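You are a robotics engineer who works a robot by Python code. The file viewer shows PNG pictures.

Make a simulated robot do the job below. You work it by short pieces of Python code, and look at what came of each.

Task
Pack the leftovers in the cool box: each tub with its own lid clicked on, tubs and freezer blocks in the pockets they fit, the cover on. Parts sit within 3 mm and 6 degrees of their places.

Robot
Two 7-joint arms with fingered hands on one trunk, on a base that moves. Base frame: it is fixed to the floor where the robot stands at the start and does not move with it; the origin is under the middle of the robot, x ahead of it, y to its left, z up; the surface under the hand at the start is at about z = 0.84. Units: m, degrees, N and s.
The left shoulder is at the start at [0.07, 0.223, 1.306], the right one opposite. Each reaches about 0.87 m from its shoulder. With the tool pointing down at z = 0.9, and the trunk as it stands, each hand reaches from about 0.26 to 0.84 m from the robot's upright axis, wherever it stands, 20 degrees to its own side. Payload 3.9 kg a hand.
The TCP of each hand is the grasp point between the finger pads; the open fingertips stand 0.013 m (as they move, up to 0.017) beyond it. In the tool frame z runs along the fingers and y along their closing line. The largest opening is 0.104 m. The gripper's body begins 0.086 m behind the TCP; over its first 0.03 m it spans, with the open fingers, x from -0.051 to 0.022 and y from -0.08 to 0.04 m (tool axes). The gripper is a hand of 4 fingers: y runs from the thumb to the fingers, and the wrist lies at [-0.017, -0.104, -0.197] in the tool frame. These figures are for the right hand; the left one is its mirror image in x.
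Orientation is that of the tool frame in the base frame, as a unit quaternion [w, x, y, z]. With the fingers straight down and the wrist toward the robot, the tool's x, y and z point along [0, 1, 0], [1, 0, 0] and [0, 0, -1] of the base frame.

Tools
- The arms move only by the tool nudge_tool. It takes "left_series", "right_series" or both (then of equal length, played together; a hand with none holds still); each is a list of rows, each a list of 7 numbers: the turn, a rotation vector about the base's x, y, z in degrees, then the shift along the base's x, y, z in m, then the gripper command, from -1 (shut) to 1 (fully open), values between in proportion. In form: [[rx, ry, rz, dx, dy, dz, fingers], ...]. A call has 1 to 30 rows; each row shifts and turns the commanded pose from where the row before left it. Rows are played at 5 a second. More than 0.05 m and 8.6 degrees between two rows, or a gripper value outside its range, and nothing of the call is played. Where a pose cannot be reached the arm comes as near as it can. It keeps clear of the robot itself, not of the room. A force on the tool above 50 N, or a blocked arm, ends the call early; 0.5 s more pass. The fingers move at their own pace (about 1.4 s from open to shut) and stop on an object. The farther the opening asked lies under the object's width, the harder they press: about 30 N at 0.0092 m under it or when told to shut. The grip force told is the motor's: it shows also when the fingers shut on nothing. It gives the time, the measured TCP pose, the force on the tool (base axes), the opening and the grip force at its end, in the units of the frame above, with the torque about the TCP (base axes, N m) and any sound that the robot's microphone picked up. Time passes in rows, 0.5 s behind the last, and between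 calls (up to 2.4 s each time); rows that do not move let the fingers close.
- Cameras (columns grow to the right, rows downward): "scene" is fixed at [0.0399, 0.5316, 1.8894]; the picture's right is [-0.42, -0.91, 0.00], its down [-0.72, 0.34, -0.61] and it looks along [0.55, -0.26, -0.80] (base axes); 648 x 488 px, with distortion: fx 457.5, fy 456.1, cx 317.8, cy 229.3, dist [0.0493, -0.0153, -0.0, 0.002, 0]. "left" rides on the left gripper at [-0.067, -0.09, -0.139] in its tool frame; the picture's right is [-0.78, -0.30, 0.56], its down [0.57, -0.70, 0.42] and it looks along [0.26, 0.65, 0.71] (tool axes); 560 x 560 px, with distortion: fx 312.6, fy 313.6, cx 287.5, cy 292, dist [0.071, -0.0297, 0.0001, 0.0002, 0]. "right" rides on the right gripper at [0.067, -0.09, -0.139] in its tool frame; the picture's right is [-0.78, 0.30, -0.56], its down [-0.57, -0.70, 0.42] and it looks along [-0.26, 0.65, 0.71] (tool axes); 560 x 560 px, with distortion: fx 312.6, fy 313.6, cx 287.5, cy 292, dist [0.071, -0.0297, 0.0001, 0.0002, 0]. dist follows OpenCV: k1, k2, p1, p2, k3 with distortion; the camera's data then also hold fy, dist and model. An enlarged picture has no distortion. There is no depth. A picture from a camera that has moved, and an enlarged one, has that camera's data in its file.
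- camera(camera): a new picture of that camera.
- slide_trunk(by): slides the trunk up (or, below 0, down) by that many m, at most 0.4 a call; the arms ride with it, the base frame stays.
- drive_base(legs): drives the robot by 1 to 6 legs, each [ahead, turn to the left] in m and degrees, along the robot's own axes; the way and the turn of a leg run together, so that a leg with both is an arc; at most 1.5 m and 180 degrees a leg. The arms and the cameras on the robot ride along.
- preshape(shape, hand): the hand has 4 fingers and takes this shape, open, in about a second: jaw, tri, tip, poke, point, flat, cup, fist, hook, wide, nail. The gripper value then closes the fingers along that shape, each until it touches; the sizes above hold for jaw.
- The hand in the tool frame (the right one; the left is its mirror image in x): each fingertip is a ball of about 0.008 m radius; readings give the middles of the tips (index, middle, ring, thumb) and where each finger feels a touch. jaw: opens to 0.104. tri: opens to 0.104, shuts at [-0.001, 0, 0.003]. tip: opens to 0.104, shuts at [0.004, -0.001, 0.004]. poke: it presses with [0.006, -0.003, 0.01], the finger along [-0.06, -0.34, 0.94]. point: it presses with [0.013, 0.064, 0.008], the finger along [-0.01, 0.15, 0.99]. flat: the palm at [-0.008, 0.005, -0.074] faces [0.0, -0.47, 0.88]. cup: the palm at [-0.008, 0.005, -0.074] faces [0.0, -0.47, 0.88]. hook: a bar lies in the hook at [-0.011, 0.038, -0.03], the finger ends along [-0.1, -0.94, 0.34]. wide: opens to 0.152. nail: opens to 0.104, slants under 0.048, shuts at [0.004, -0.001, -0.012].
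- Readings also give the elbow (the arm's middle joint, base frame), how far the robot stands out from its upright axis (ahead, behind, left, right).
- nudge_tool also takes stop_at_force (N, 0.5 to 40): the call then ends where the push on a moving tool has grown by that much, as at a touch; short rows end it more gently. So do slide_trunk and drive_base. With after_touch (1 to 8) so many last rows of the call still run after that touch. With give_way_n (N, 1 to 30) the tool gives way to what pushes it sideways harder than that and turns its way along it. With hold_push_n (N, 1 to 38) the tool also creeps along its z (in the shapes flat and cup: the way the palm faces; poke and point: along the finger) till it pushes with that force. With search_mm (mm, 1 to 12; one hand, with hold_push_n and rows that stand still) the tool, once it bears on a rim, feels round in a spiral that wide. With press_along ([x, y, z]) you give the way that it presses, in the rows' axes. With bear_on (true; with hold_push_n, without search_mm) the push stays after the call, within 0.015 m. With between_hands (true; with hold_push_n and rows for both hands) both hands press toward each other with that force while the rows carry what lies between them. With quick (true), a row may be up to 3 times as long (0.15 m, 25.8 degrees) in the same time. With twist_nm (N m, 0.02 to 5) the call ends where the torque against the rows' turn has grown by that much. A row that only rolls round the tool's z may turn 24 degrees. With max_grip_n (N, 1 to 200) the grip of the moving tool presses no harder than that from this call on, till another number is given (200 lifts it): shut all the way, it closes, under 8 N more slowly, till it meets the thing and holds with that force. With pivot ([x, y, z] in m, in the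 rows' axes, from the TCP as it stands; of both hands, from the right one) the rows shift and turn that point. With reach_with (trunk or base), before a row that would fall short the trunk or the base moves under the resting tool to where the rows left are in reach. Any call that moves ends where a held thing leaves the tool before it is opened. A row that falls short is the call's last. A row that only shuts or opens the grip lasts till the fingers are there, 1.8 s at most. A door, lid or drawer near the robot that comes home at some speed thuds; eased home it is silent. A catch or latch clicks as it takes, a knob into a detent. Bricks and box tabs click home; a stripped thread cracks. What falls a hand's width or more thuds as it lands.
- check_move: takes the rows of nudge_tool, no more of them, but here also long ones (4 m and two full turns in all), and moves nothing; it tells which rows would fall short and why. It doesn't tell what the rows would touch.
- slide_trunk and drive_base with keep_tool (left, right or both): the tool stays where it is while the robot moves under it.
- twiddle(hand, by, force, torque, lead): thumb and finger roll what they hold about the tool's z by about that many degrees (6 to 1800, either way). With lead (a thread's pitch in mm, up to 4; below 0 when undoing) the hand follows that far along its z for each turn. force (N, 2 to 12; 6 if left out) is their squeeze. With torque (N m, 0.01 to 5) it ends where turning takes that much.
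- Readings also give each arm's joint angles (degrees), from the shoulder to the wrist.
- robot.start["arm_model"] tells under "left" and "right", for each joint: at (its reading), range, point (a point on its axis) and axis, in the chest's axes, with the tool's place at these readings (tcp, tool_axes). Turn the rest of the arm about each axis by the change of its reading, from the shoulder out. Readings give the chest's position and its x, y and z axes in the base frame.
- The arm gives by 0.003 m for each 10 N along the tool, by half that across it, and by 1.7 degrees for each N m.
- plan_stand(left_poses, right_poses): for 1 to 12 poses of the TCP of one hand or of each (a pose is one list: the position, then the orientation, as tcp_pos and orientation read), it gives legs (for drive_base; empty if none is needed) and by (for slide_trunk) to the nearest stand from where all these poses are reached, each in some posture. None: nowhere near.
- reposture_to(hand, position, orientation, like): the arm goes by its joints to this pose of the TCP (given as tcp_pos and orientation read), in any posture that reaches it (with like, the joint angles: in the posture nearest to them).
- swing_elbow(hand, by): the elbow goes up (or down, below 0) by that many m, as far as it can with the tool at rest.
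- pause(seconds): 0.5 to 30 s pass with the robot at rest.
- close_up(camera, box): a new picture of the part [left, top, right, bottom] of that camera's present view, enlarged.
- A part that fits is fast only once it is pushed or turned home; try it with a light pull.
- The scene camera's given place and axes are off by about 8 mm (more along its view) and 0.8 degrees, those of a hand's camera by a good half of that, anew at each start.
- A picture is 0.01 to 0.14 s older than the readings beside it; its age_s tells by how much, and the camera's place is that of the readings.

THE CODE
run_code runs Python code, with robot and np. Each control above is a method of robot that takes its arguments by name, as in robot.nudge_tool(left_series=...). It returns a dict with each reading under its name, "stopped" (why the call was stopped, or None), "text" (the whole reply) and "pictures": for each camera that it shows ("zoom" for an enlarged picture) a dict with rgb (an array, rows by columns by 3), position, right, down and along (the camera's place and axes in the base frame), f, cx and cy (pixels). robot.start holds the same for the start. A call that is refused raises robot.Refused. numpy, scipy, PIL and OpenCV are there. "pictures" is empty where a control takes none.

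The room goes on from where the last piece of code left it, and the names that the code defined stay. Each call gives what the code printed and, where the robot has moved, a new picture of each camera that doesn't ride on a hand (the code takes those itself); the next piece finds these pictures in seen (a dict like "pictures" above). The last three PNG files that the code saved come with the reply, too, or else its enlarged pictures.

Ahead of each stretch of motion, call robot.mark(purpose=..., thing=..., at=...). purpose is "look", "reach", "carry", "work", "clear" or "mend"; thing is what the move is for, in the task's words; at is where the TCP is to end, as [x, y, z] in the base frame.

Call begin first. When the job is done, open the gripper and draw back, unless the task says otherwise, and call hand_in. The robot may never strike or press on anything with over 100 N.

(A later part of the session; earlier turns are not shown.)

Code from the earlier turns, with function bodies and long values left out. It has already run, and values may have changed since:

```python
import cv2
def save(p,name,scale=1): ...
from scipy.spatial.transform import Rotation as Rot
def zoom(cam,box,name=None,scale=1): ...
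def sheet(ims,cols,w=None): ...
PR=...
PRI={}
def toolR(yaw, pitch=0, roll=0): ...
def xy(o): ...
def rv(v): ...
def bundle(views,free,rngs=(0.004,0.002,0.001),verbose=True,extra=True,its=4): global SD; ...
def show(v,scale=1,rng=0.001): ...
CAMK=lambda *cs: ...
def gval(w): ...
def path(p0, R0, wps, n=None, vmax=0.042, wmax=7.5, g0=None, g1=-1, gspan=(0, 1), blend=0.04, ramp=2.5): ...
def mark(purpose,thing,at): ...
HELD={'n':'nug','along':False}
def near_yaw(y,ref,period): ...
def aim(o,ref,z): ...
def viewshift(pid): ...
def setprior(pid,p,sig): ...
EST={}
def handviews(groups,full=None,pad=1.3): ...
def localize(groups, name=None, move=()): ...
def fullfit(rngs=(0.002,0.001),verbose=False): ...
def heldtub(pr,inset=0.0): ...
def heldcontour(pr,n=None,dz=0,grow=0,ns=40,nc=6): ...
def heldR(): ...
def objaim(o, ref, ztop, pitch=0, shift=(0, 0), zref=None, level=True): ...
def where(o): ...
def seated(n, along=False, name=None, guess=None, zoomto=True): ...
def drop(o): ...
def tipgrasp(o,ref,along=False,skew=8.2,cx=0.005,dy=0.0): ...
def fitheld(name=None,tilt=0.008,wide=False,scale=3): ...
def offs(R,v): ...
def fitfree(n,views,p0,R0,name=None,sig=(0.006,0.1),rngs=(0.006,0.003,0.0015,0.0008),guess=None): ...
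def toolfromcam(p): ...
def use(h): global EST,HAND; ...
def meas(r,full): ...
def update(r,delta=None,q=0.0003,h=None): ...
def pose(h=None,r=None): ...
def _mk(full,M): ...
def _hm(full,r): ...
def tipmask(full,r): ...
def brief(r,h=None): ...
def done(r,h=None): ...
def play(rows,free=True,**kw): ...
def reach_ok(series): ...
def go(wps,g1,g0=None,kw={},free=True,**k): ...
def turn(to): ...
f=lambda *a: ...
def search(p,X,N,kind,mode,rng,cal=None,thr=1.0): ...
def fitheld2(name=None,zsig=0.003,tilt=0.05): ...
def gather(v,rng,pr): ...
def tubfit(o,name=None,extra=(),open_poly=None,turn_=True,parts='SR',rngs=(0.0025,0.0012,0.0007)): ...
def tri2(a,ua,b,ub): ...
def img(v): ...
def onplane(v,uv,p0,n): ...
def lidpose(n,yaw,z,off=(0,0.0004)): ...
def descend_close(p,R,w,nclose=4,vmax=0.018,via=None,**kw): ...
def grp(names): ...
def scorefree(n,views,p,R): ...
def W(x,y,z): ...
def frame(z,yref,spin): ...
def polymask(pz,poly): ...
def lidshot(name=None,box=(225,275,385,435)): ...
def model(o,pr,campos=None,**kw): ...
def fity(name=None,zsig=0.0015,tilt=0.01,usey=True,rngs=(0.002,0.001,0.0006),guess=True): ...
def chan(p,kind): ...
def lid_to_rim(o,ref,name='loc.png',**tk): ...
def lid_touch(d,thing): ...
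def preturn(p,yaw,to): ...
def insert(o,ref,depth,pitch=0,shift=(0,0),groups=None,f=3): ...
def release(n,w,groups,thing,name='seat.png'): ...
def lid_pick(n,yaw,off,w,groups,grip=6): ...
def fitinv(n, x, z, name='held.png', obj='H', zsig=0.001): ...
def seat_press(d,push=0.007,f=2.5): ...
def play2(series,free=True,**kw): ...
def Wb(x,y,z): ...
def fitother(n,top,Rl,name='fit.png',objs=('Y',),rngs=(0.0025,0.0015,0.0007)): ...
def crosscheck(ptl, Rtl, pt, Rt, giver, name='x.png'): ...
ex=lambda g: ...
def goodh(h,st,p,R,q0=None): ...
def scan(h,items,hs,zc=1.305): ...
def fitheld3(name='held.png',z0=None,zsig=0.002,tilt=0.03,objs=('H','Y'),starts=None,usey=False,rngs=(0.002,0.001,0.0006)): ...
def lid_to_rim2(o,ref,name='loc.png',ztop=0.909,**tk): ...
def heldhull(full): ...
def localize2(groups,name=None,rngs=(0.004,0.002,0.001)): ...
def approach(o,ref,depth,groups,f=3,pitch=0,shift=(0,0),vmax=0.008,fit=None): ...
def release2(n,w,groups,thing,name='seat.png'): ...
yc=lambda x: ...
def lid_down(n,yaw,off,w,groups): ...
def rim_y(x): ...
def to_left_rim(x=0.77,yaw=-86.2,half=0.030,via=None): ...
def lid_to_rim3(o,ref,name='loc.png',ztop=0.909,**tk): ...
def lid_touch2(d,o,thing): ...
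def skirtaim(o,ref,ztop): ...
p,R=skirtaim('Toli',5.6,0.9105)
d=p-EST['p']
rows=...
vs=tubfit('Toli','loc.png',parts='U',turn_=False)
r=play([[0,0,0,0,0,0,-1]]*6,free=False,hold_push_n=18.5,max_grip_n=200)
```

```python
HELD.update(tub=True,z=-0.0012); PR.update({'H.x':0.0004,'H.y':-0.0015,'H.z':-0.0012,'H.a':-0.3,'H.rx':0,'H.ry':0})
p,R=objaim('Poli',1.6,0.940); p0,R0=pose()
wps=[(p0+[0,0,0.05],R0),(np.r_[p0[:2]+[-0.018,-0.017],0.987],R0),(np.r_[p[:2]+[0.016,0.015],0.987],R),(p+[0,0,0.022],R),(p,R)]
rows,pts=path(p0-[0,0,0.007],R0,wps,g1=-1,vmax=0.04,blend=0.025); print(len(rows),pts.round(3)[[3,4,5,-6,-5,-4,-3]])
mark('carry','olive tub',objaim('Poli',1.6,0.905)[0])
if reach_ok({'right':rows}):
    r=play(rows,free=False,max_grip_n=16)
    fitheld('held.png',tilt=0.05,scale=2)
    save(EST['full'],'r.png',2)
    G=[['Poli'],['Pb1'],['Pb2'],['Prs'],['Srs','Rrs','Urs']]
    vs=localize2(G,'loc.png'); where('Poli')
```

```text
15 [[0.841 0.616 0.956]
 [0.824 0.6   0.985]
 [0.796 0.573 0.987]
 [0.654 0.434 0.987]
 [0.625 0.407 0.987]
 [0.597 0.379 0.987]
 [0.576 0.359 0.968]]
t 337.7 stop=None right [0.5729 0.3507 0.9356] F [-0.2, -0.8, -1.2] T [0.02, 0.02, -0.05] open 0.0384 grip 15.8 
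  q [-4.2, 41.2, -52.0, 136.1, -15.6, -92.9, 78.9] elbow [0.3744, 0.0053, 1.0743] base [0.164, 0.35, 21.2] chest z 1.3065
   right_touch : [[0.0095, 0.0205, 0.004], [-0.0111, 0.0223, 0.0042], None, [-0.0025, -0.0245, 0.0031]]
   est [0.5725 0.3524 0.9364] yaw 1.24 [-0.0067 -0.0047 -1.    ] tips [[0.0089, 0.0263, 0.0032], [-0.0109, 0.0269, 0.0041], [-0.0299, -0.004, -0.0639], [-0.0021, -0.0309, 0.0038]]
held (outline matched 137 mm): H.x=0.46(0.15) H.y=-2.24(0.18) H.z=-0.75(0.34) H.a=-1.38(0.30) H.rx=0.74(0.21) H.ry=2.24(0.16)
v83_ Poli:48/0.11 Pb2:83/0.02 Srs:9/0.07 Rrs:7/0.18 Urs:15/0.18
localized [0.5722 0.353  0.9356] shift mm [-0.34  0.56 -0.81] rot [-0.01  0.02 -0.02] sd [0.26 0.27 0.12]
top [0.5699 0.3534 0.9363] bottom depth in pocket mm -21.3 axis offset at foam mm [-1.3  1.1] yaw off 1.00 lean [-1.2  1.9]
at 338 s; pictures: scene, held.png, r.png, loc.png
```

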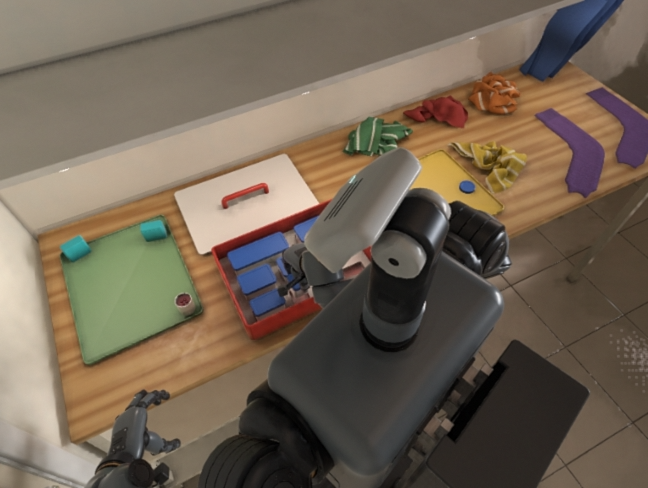

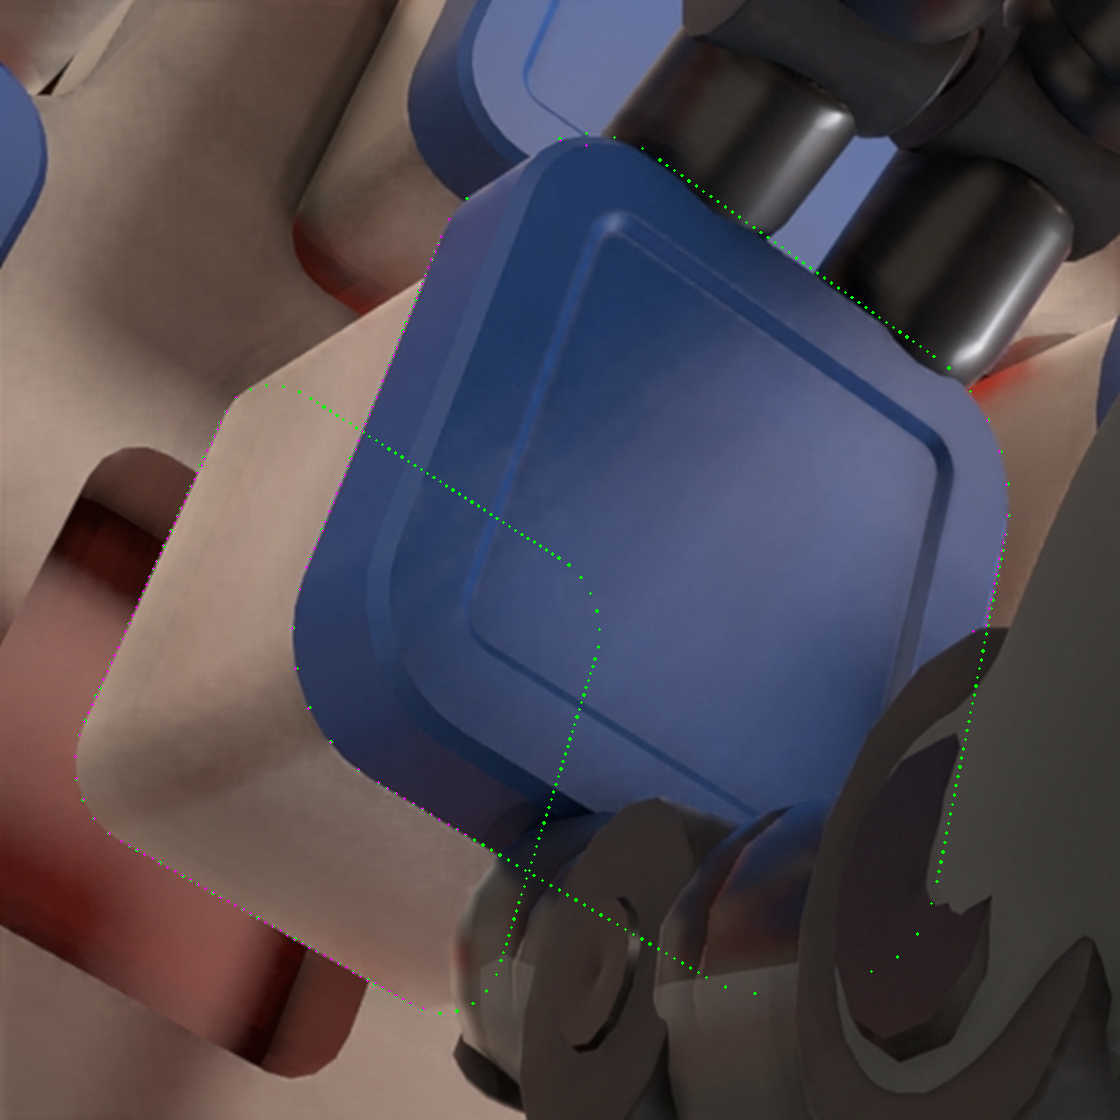

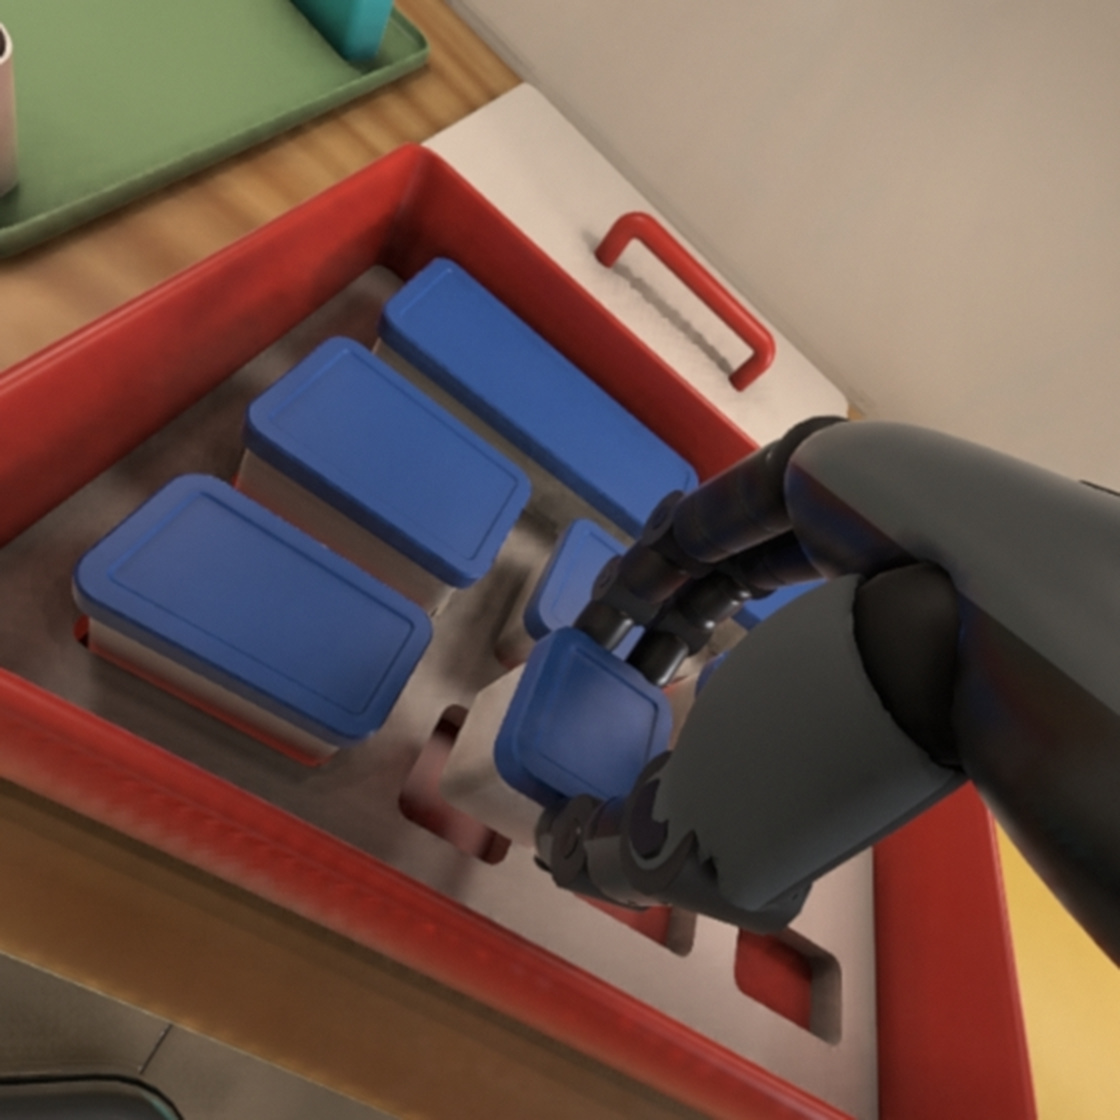

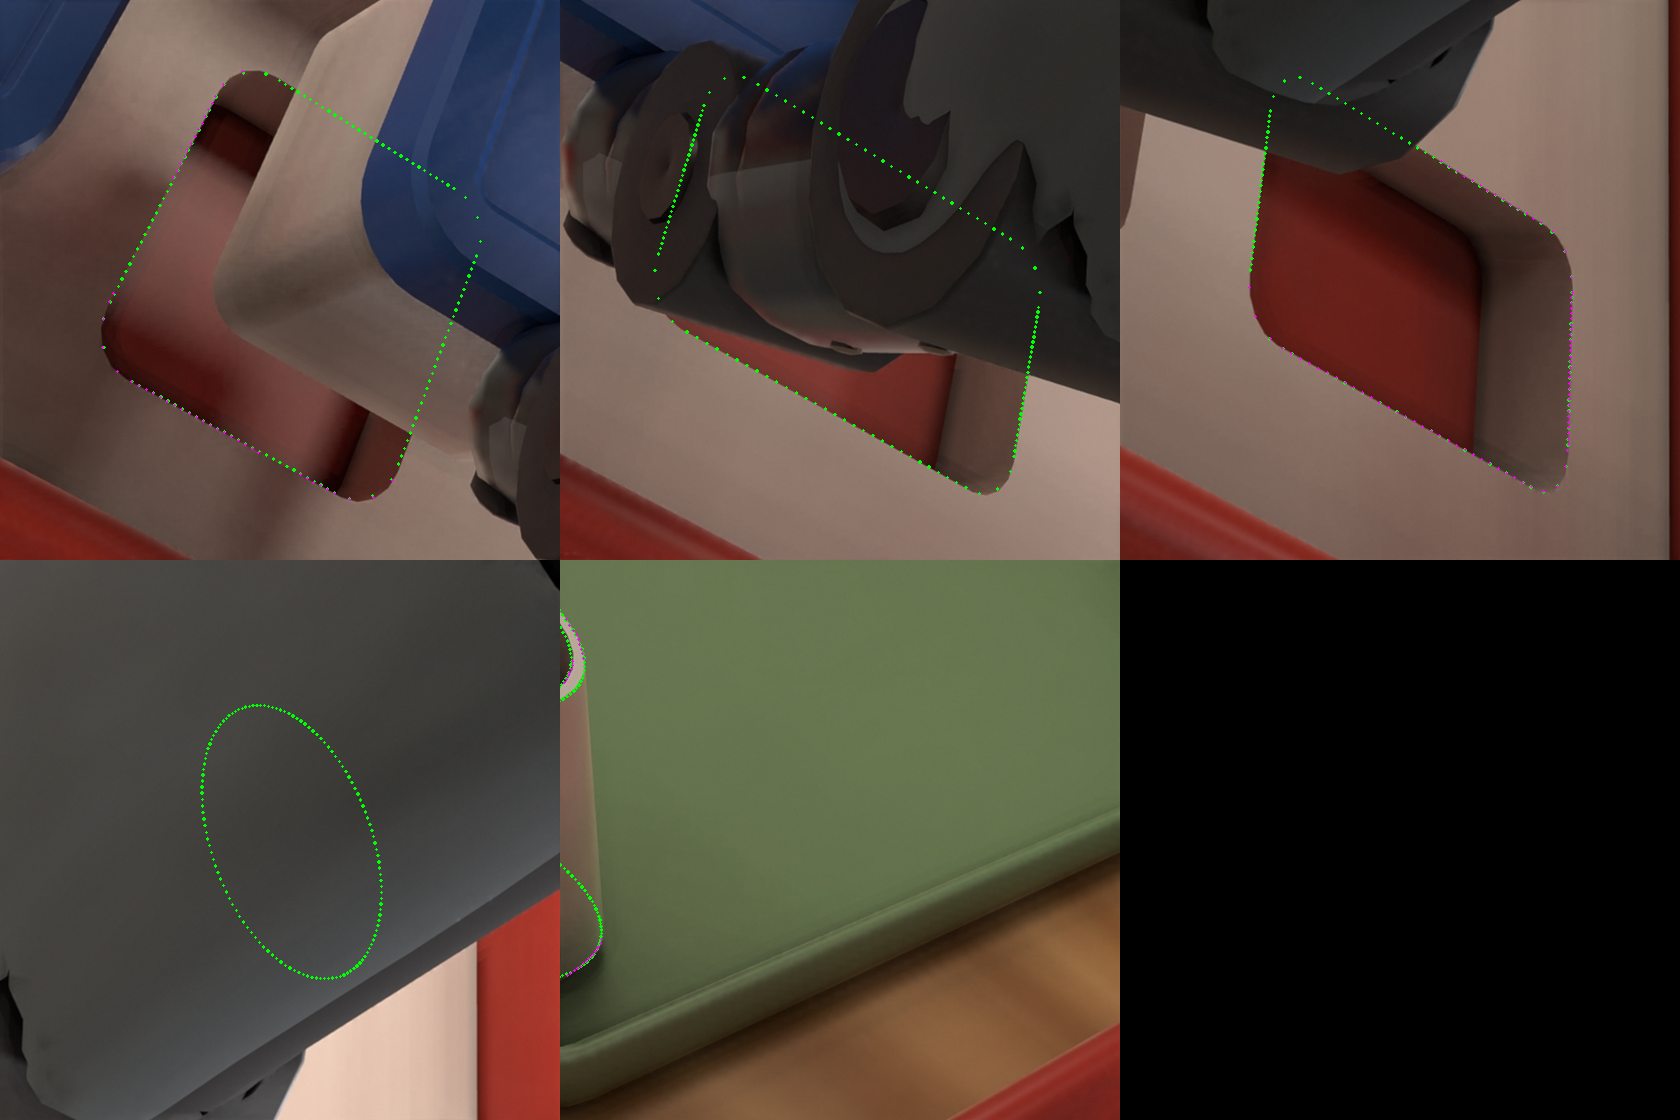

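```python
CV1=dict(p=zoom('right',[280,90,400,210]),pid=vs[0]['pid'])
ims=[seated(n) for n in ('bean','car','long')]; save(sheet(ims,3),'seat.png')
G=[['Poli'],['Pb2'],['Srs','Rrs','Urs']]; HELD['z']=-0.0008
r=approach('Poli',1.6,-0.003,G)
```

```text
right H:138/0.02
bean lid off its seat (x: left, y: far, z: down; mm, deg): x=-1.2(0.1) y=0.4(0.3) z=1.0(0.2) a=-0.5(0.3) rx=-0.9(1.1) ry=-0.2(0.6)
right H:179/0.02
car lid off its seat (x: left, y: far, z: down; mm, deg): x=0.6(0.1) y=-0.6(0.2) z=0.8(0.2) a=0.3(0.2) rx=-0.4(0.2) ry=-0.1(0.3)
right H:125/0.02
long lid off its seat (x: left, y: far, z: down; mm, deg): x=-0.6(1.8) y=-0.2(6.8) z=-0.6(5.4) a=0.2(0.6) rx=-0.4(1.8) ry=-0.0(0.4)
t 339.1 stop=None right [0.571  0.3537 0.9164] F [0.1, -0.4, -0.2] T [-0.01, 0.0, -0.01] open 0.0379 grip 16.3 
  q [-4.0, 39.9, -54.6, 132.4, -19.2, -92.8, 80.7] elbow [0.3764, 0.0115, 1.0693] base [0.164, 0.35, 21.2] chest z 1.3065
   right_touch : [[0.0092, 0.021, 0.0032], [-0.011, 0.0219, 0.0041], None, [-0.002, -0.025, 0.0026]]
   reading minus reckoning mm [-1.8  0.2  0.2]
   est [0.5713 0.3545 0.9175] yaw 0.25 [ 0.013  -0.0353 -0.9993] tips [[0.0089, 0.0263, 0.0032], [-0.0109, 0.0269, 0.0041], [-0.0299, -0.004, -0.0639], [-0.0021, -0.0309, 0.0038]]
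held (outline matched 134 mm): H.x=0.65(0.15) H.y=-2.33(0.31) H.z=-0.52(0.33) H.a=-1.14(0.33) H.rx=0.49(0.40) H.ry=2.31(0.16)
v84_ Pb2:92/0.02
localized [0.5698 0.3539 0.9169] shift mm [-1.46 -0.59 -0.59] rot [ 0.01  0.   -0.  ] sd [0.49 0.69 0.97]
top [0.5675 0.3546 0.9173] bottom depth in pocket mm -2.3 axis offset at foam mm [-1.9 -0. ] yaw off -0.21 lean [0.2 0.3]
at 339 s; pictures: scene, seat.png, held.png
```

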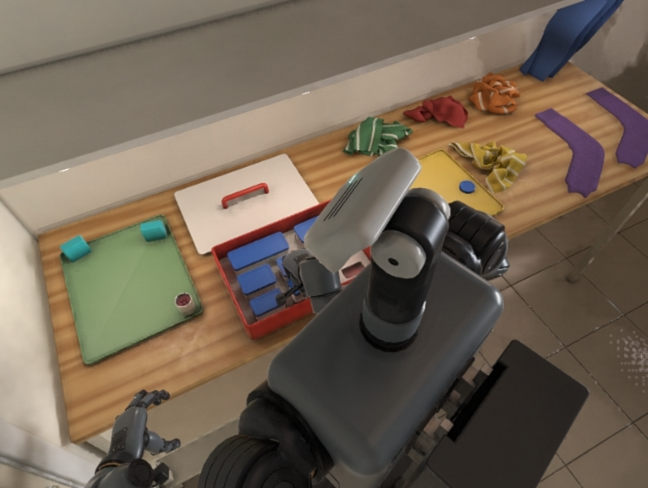

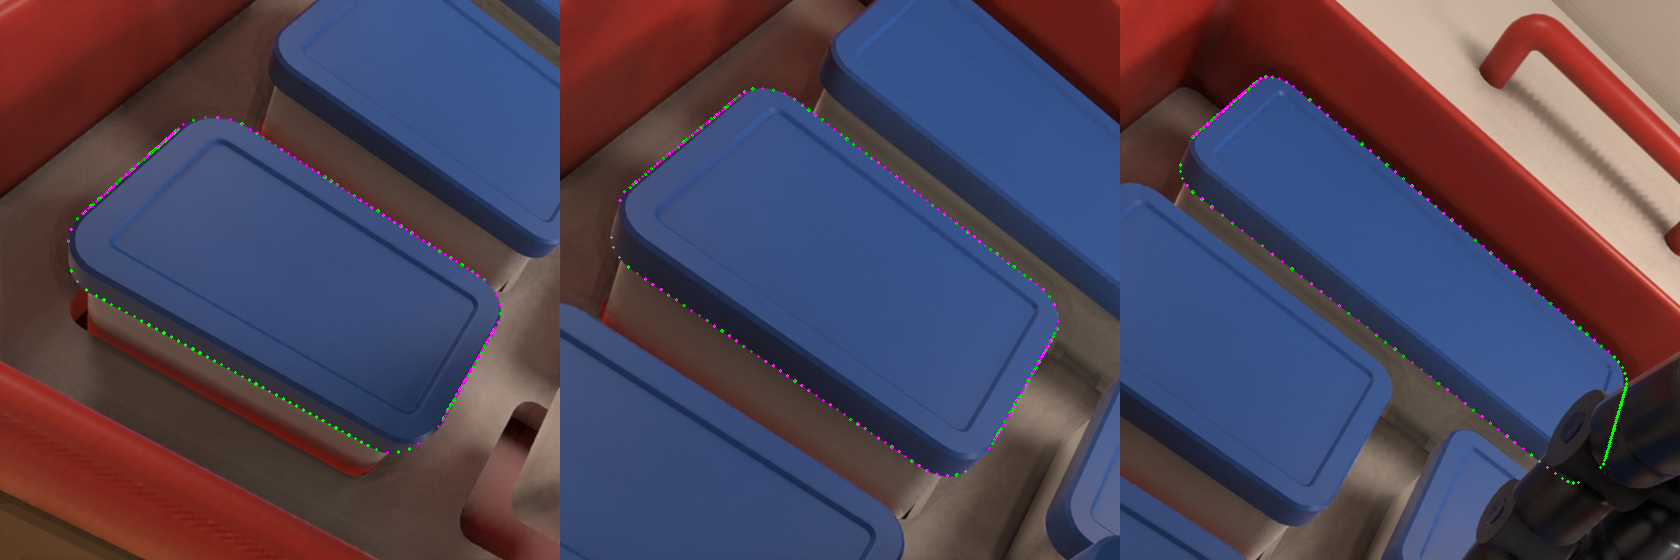

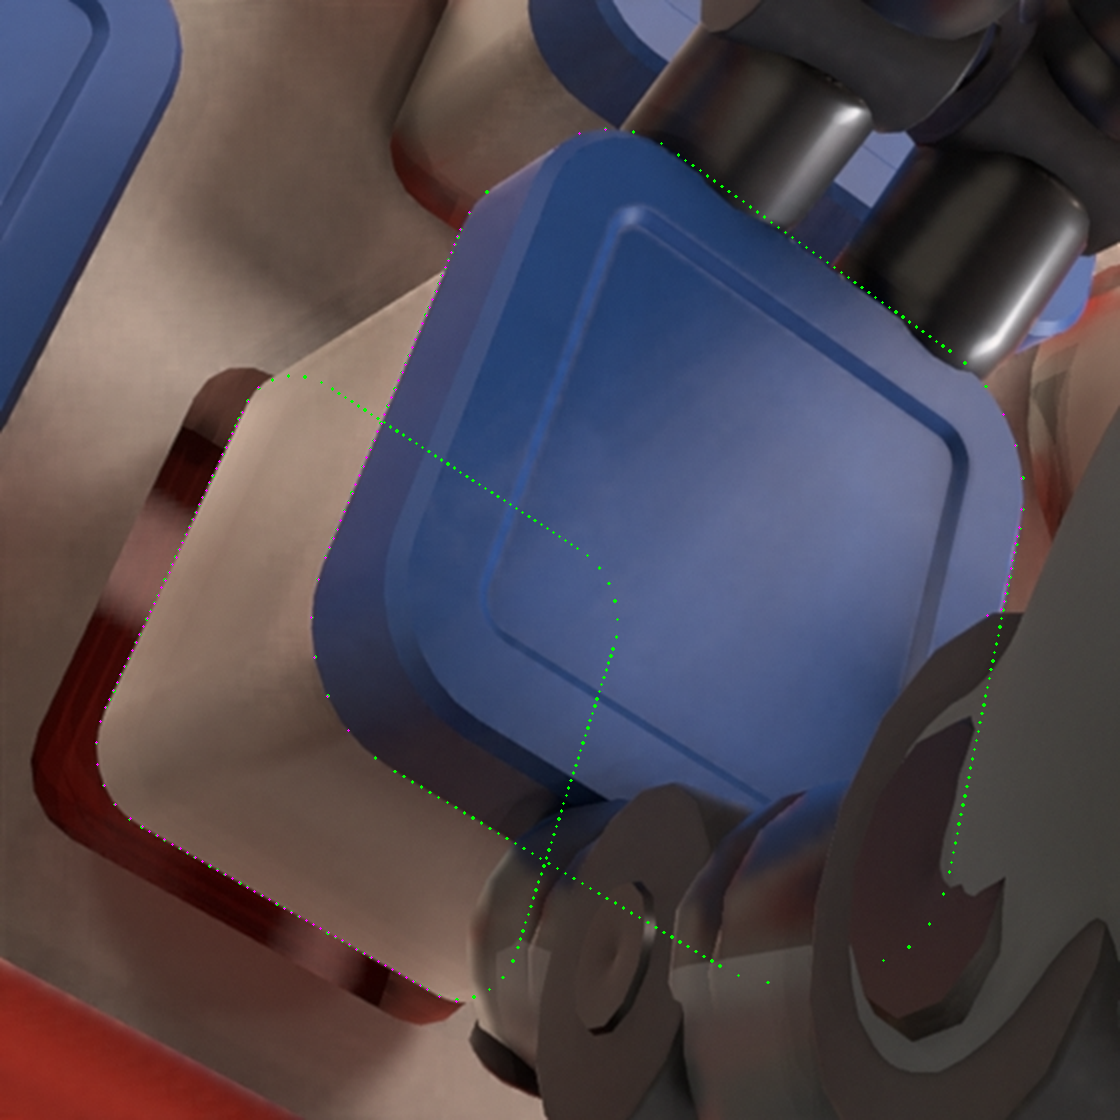

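```python
vs=handviews([['Poli'],['Pb2']]); pid=vs[0]['pid']; old={k:PRI[k] for k in CAMK(pid)}
M=np.zeros((560,560),np.uint8); cv2.fillConvexPoly(M,heldhull(EST['full']),1); vs[0]['mask'].M|=cv2.erode(M,np.ones((9,9),np.uint8))
for i in range(3,6): PRI[pid+str(i)]=(old[pid+str(i)][0],0.002)
bundle(vs,CAMK(pid),rngs=(0.0015,0.001,0.0007),extra=False); PRI.update(old)
p=toolfromcam(EST['full'])[0]+viewshift(pid); print(p,(p-EST['p'])*1000,(np.array([SD[k] for k in CAMK(pid)[3:]])*1000).round(2)); save(sheet([show(v) for v in vs],2),'loc.png',1.5)
EST['p']=p; where('Poli')
```

```text
v85_ Pb2:92/0.01
[0.5698 0.3538 0.9168] [-0.004  -0.1288 -0.1004] [0.49 0.69 0.97]
top [0.5674 0.3545 0.9172] bottom depth in pocket mm -2.2 axis offset at foam mm [-1.9 -0.2] yaw off -0.21 lean [0.2 0.3]
at 339 s; pictures: loc.png
```

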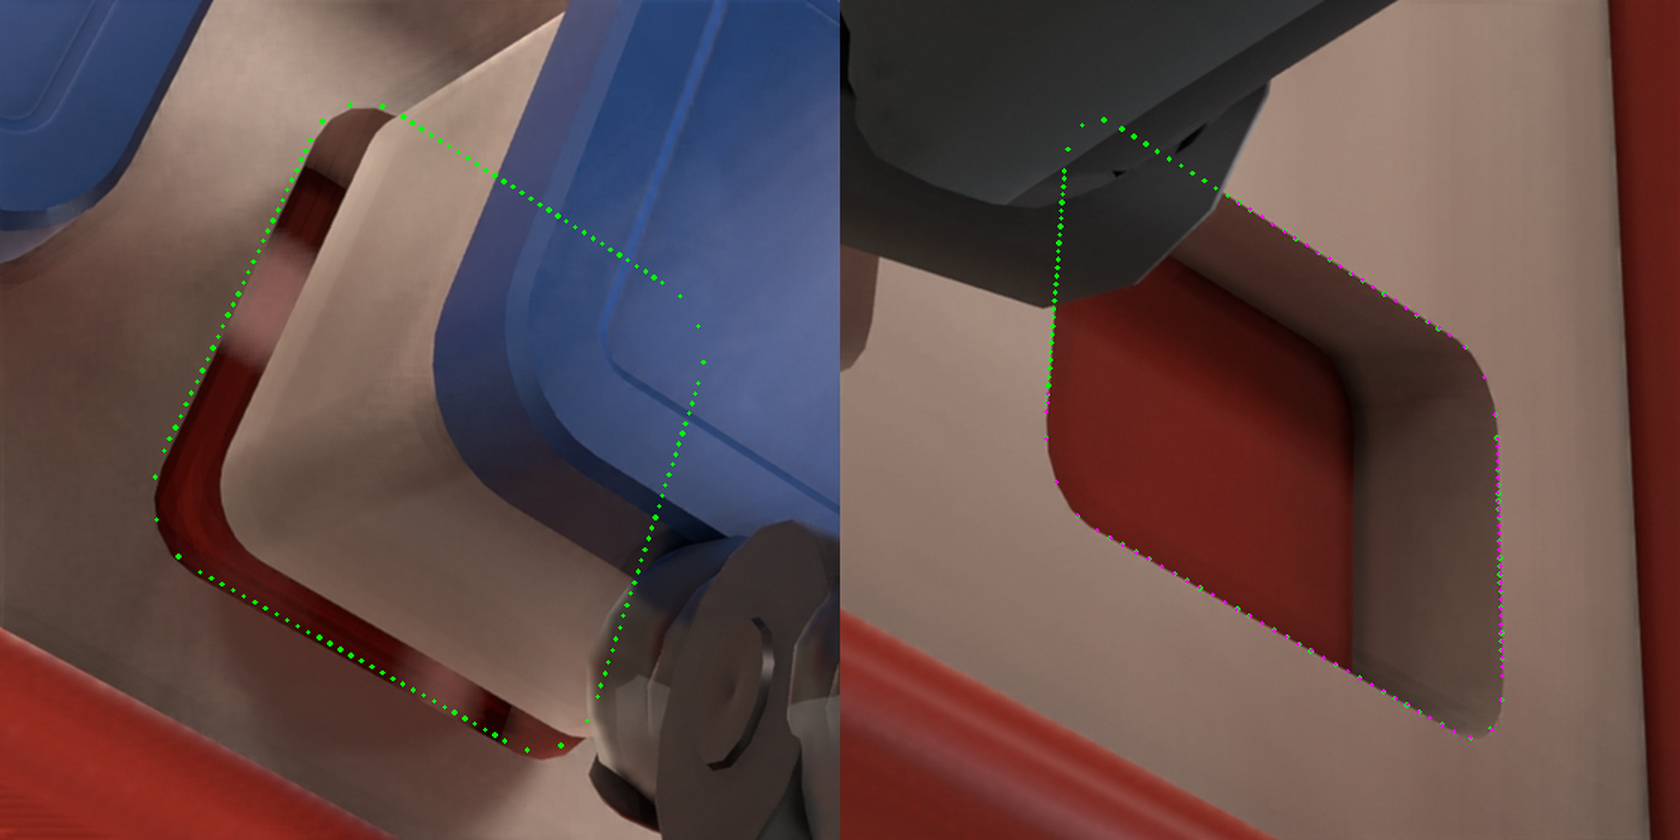

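```python
r=play([[0,0,0,0.0013,-0.0003,-0.0005,-1],[0,0,0,0,0,-0.003,-1],[0,0,0,0,0,-0.004,-1],[0,0,0,0,0,-0.003,-1],[0,0,0,0,0,-0.0015,-1]],stop_at_force=3)
localize2([['Pb2']]); where('Poli')
if not r['stopped'] and np.linalg.norm(r['right_force'])<2.5:
    r=release2('oli',0.049,[['Pb2']],'olive tub')
```

```text
t 340.6 stop=None right [0.5714 0.3518 0.9029] F [0.1, 0.1, -1.2] T [-0.02, 0.0, -0.01] open 0.038 grip 15.8 
  q [-3.8, 40.4, -55.3, 130.4, -19.2, -90.8, 82.1] elbow [0.3724, 0.0102, 1.0695] base [0.164, 0.35, 21.2] chest z 1.3061
   right_touch : [[0.0088, 0.0214, 0.0045], [-0.0098, 0.022, 0.0046], None, [-0.0024, -0.0245, 0.0029]]
   reading minus reckoning mm [-0.   0.2 -0.5]
   est [0.5711 0.3536 0.9046] yaw 0.18 [ 0.014  -0.0351 -0.9993] tips [[0.0089, 0.0263, 0.0032], [-0.0109, 0.0269, 0.0041], [-0.0299, -0.004, -0.0639], [-0.0021, -0.0309, 0.0038]]
v86_ Pb2:109/0.02
localized [0.5714 0.3539 0.9038] shift mm [ 0.35  0.3  -0.83] rot [-0.  0.  0.] sd [0.41 0.57 0.82]
top [0.5691 0.3545 0.9042] bottom depth in pocket mm 10.8 axis offset at foam mm [-0.3 -0.2] yaw off -0.28 lean [0.3 0.3]
t 341.8 stop=None right [0.572  0.3529 0.9039] F [-0.3, -0.5, 0.4] T [-0.03, 0.04, 0.06] open 0.0486 grip 0.0 
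  q [-3.7, 40.4, -55.2, 130.5, -19.1, -90.9, 82.1] elbow [0.3755, 0.0092, 1.0697] base [0.164, 0.35, 21.2] chest z 1.3061
   right_mean force : [0.05, -0.24, -0.24]
   right_touch : [None, None, None, [-0.0011, -0.05, -0.0145]]
   reading minus reckoning mm [0.6 0.3 1. ]
   est [0.5716 0.3539 0.9041] yaw 0.15 [ 0.0129 -0.0362 -0.9993] tips [[0.0099, 0.0325, 0.0034], [-0.011, 0.0326, 0.0043], [-0.0302, -0.0048, -0.061], [-0.0013, -0.034, 0.0032]]
v87_ Pb2:110/0.01
localized [0.5722 0.354  0.9038] shift mm [ 0.61  0.05 -0.28] rot [-0.  0. -0.] sd [0.41 0.57 0.81]
right H:103/0.02
oli lid off its seat (x: left, y: far, z: down; mm, deg): x=-1.1(0.5) y=-0.4(0.9) z=1.1(1.2) a=-0.1(0.6) rx=0.1(1.2) ry=-0.2(1.0)
at 342 s; pictures: scene, seat.png
```

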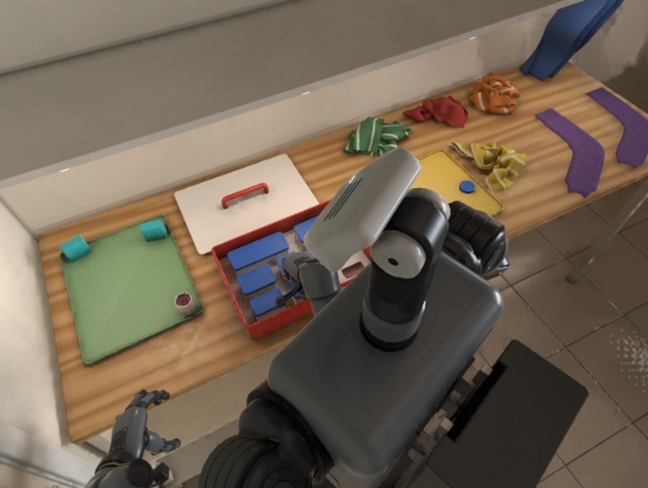

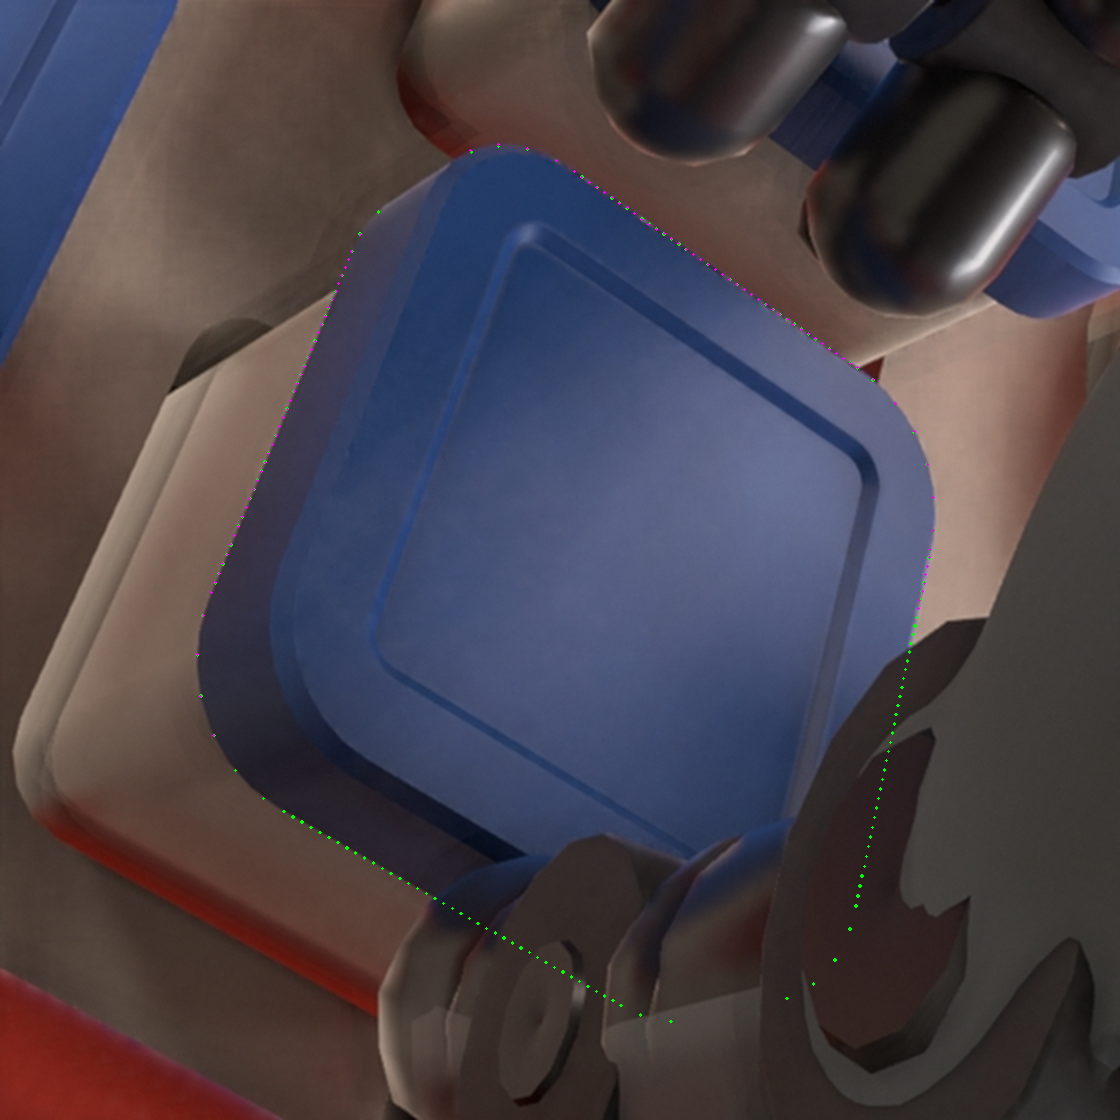

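```python
g0=gval(0.049)
r=play([[0,0,0,0.001,0,0.005,g0],[0,0,0,0.001,-0.0005,0.018,g0],[0,0,0,0.001,-0.002,0.03,g0]])
pl,Rl=lidpose('rs',3.8,0.8568,off=(0,0.0))
mark('reach','lid of the small round tub',pl)
p0,R0=pose()
wps=[(p0+[0.01,-0.04,0.012],toolR(0)),(np.array([0.64,0.06,0.965]),toolR(0)),(pl+[-0.004,0.02,0.07],Rl),(pl+[0,0,0.03],Rl)]
r=go(wps,gval(0.055),g0=g0,vmax=0.046,blend=0.04)
vs=localize2([['Lrs']],'loc.png'); save(EST['full'],'r.png',2)
```

```text
t 342.9 stop=None right [0.575  0.3509 0.9563] F [-0.1, 0.0, 0.3] T [-0.03, -0.01, -0.01] open 0.0492 grip 0.0 
  q [-1.6, 40.2, -52.4, 137.9, -16.0, -98.7, 77.9] elbow [0.3831, 0.0156, 1.071] base [0.164, 0.35, 21.2] chest z 1.3053
   reading minus reckoning mm [-0.4  1.6  0.3]
   est [0.575  0.3522 0.9569] yaw 0.09 [ 0.0131 -0.0325 -0.9994] tips [[0.0099, 0.0325, 0.0034], [-0.011, 0.0326, 0.0043], [-0.03, -0.0073, -0.0556], [0.0, -0.0339, 0.003]]
NOT IN REACH: right hand would fall short: row 5, 6, 7, 8, 9, 10, 11, 12, 13, 14 (row 5: the arm would meet the robot's body; short by 0.022 m and 0.0 degrees; another posture of the arm reaches the last pose; with reach_with the robot looks for a place from which the rows are in reach)
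right fingertips at the last pose, as now bent (base frame): [[0.72, -0.241, 0.883], [0.721, -0.262, 0.883], [0.684, -0.283, 0.942], [0.655, -0.255, 0.884]]
localized [0.575  0.3522 0.9569] shift mm [0. 0. 0.] rot [0. 0. 0.] sd [2. 2. 2.]
at 343 s; pictures: scene, loc.png, r.png
```

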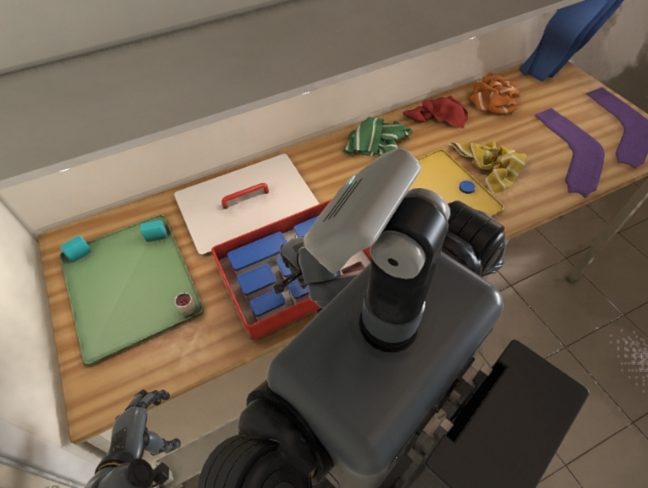

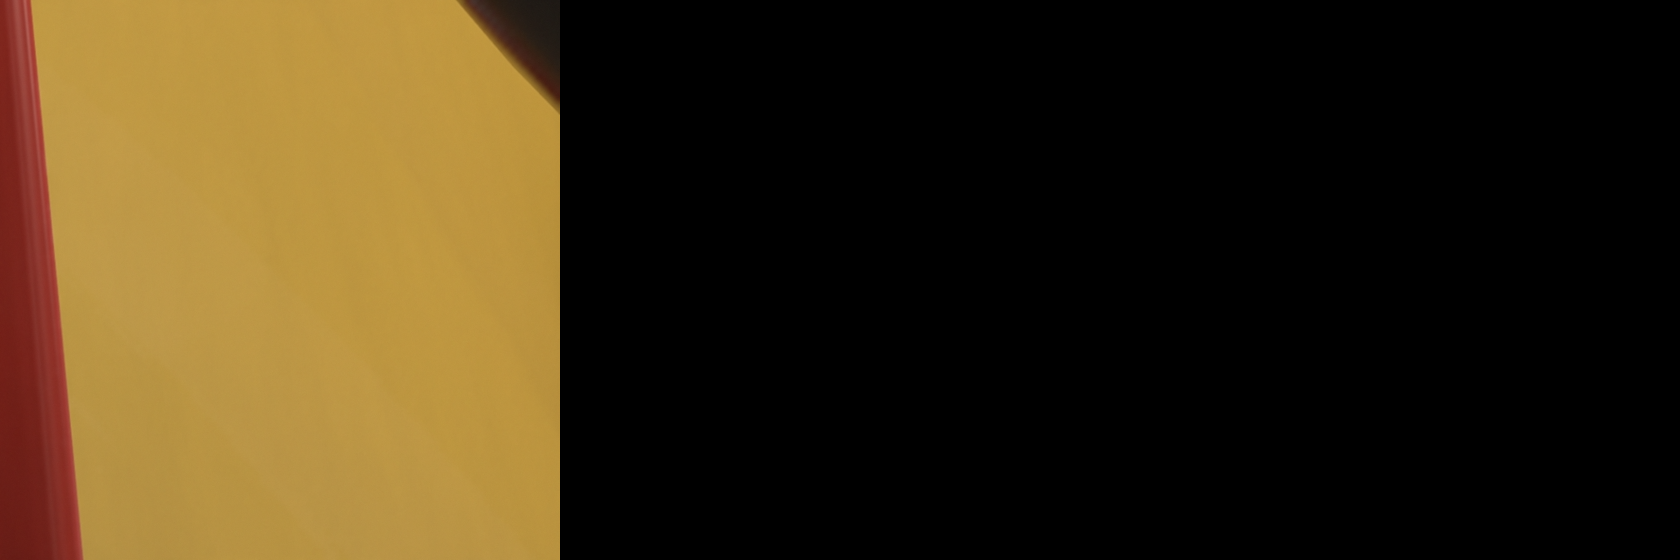

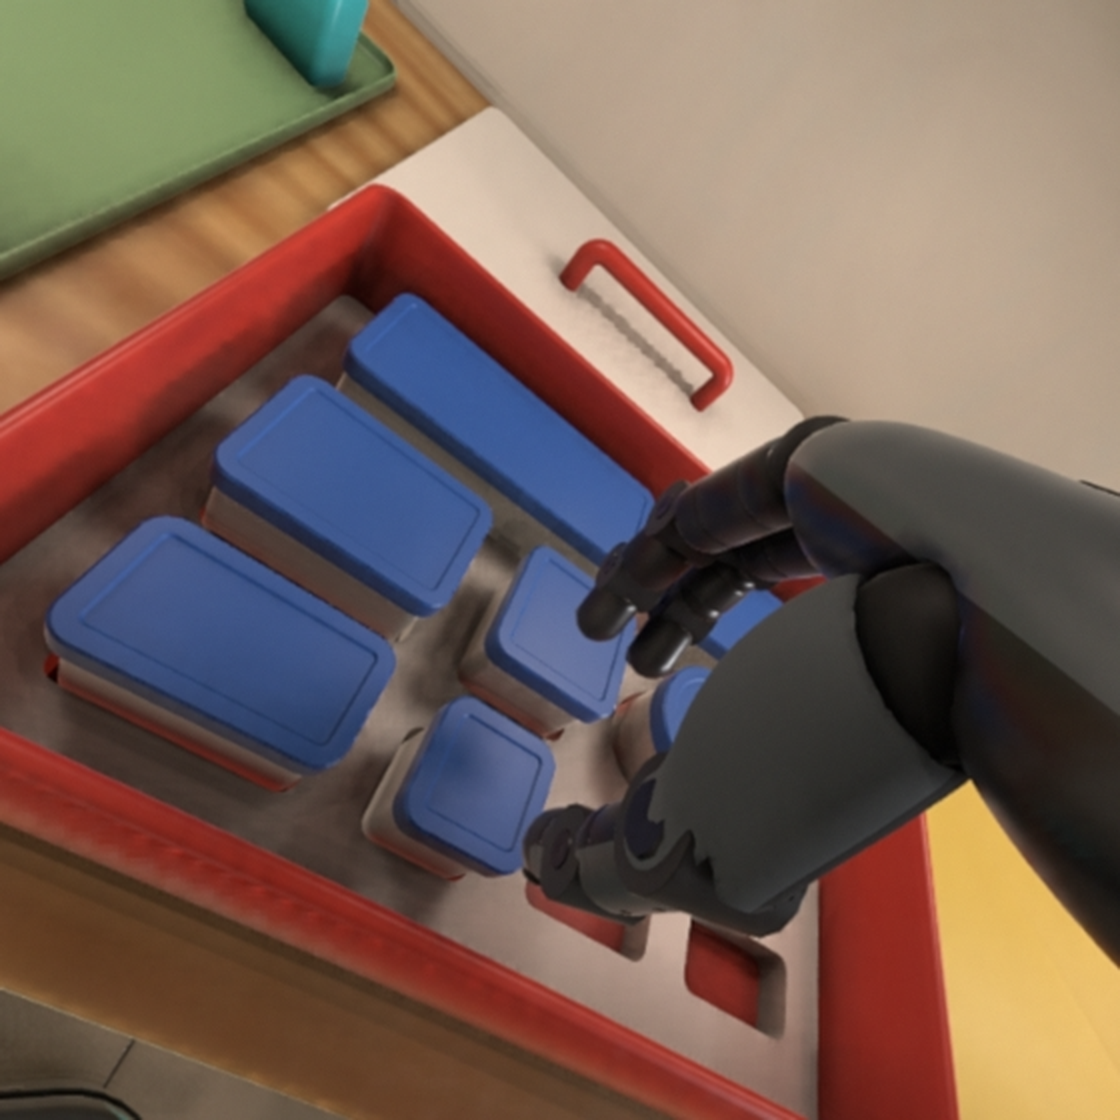

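```python
pl,Rl=lidpose('rs',-12,0.8568,off=(0,0.0))
mark('reach','lid of the small round tub',pl)
p0,R0=pose()
wps=[(p0+[0.05,-0.04,0.01],toolR(-6)),(np.array([0.70,0.12,0.965]),toolR(-22)),(pl+[0.004,0.02,0.07],Rl),(pl+[0,0,0.03],Rl)]
r=go(wps,gval(0.055),g0=g0,vmax=0.046,blend=0.04)
if r: vs=localize2([['Lrs']],'loc.png'); save(EST['full'],'r.png',2)
```

```text
t 347.0 stop=None right [ 0.689  -0.2535  0.8866] F [0.3, -0.2, 0.3] T [0.02, 0.02, -0.01] open 0.0544 grip 0.0 
  q [-43.5, 64.4, 19.4, 83.1, 72.3, -29.0, 6.9] elbow [0.2906, -0.1116, 1.2271] base [0.164, 0.35, 21.2] chest z 1.3057
   reading minus reckoning mm [-0.1 -1.3  0.4]
   est [ 0.6891 -0.2524  0.8871] yaw -12.06 [-0.0028 -0.0014 -1.    ] tips [[0.0101, 0.0352, 0.0032], [-0.011, 0.035, 0.0037], [-0.0298, -0.0074, -0.0539], [-0.0001, -0.0354, 0.003]]
v89_ Lrs:107/0.05
localized [ 0.689  -0.2521  0.8878] shift mm [-0.03  0.31  0.71] rot [-0. -0.  0.] sd [0.25 0.28 0.64]
at 347 s; pictures: scene, loc.png, r.png
```

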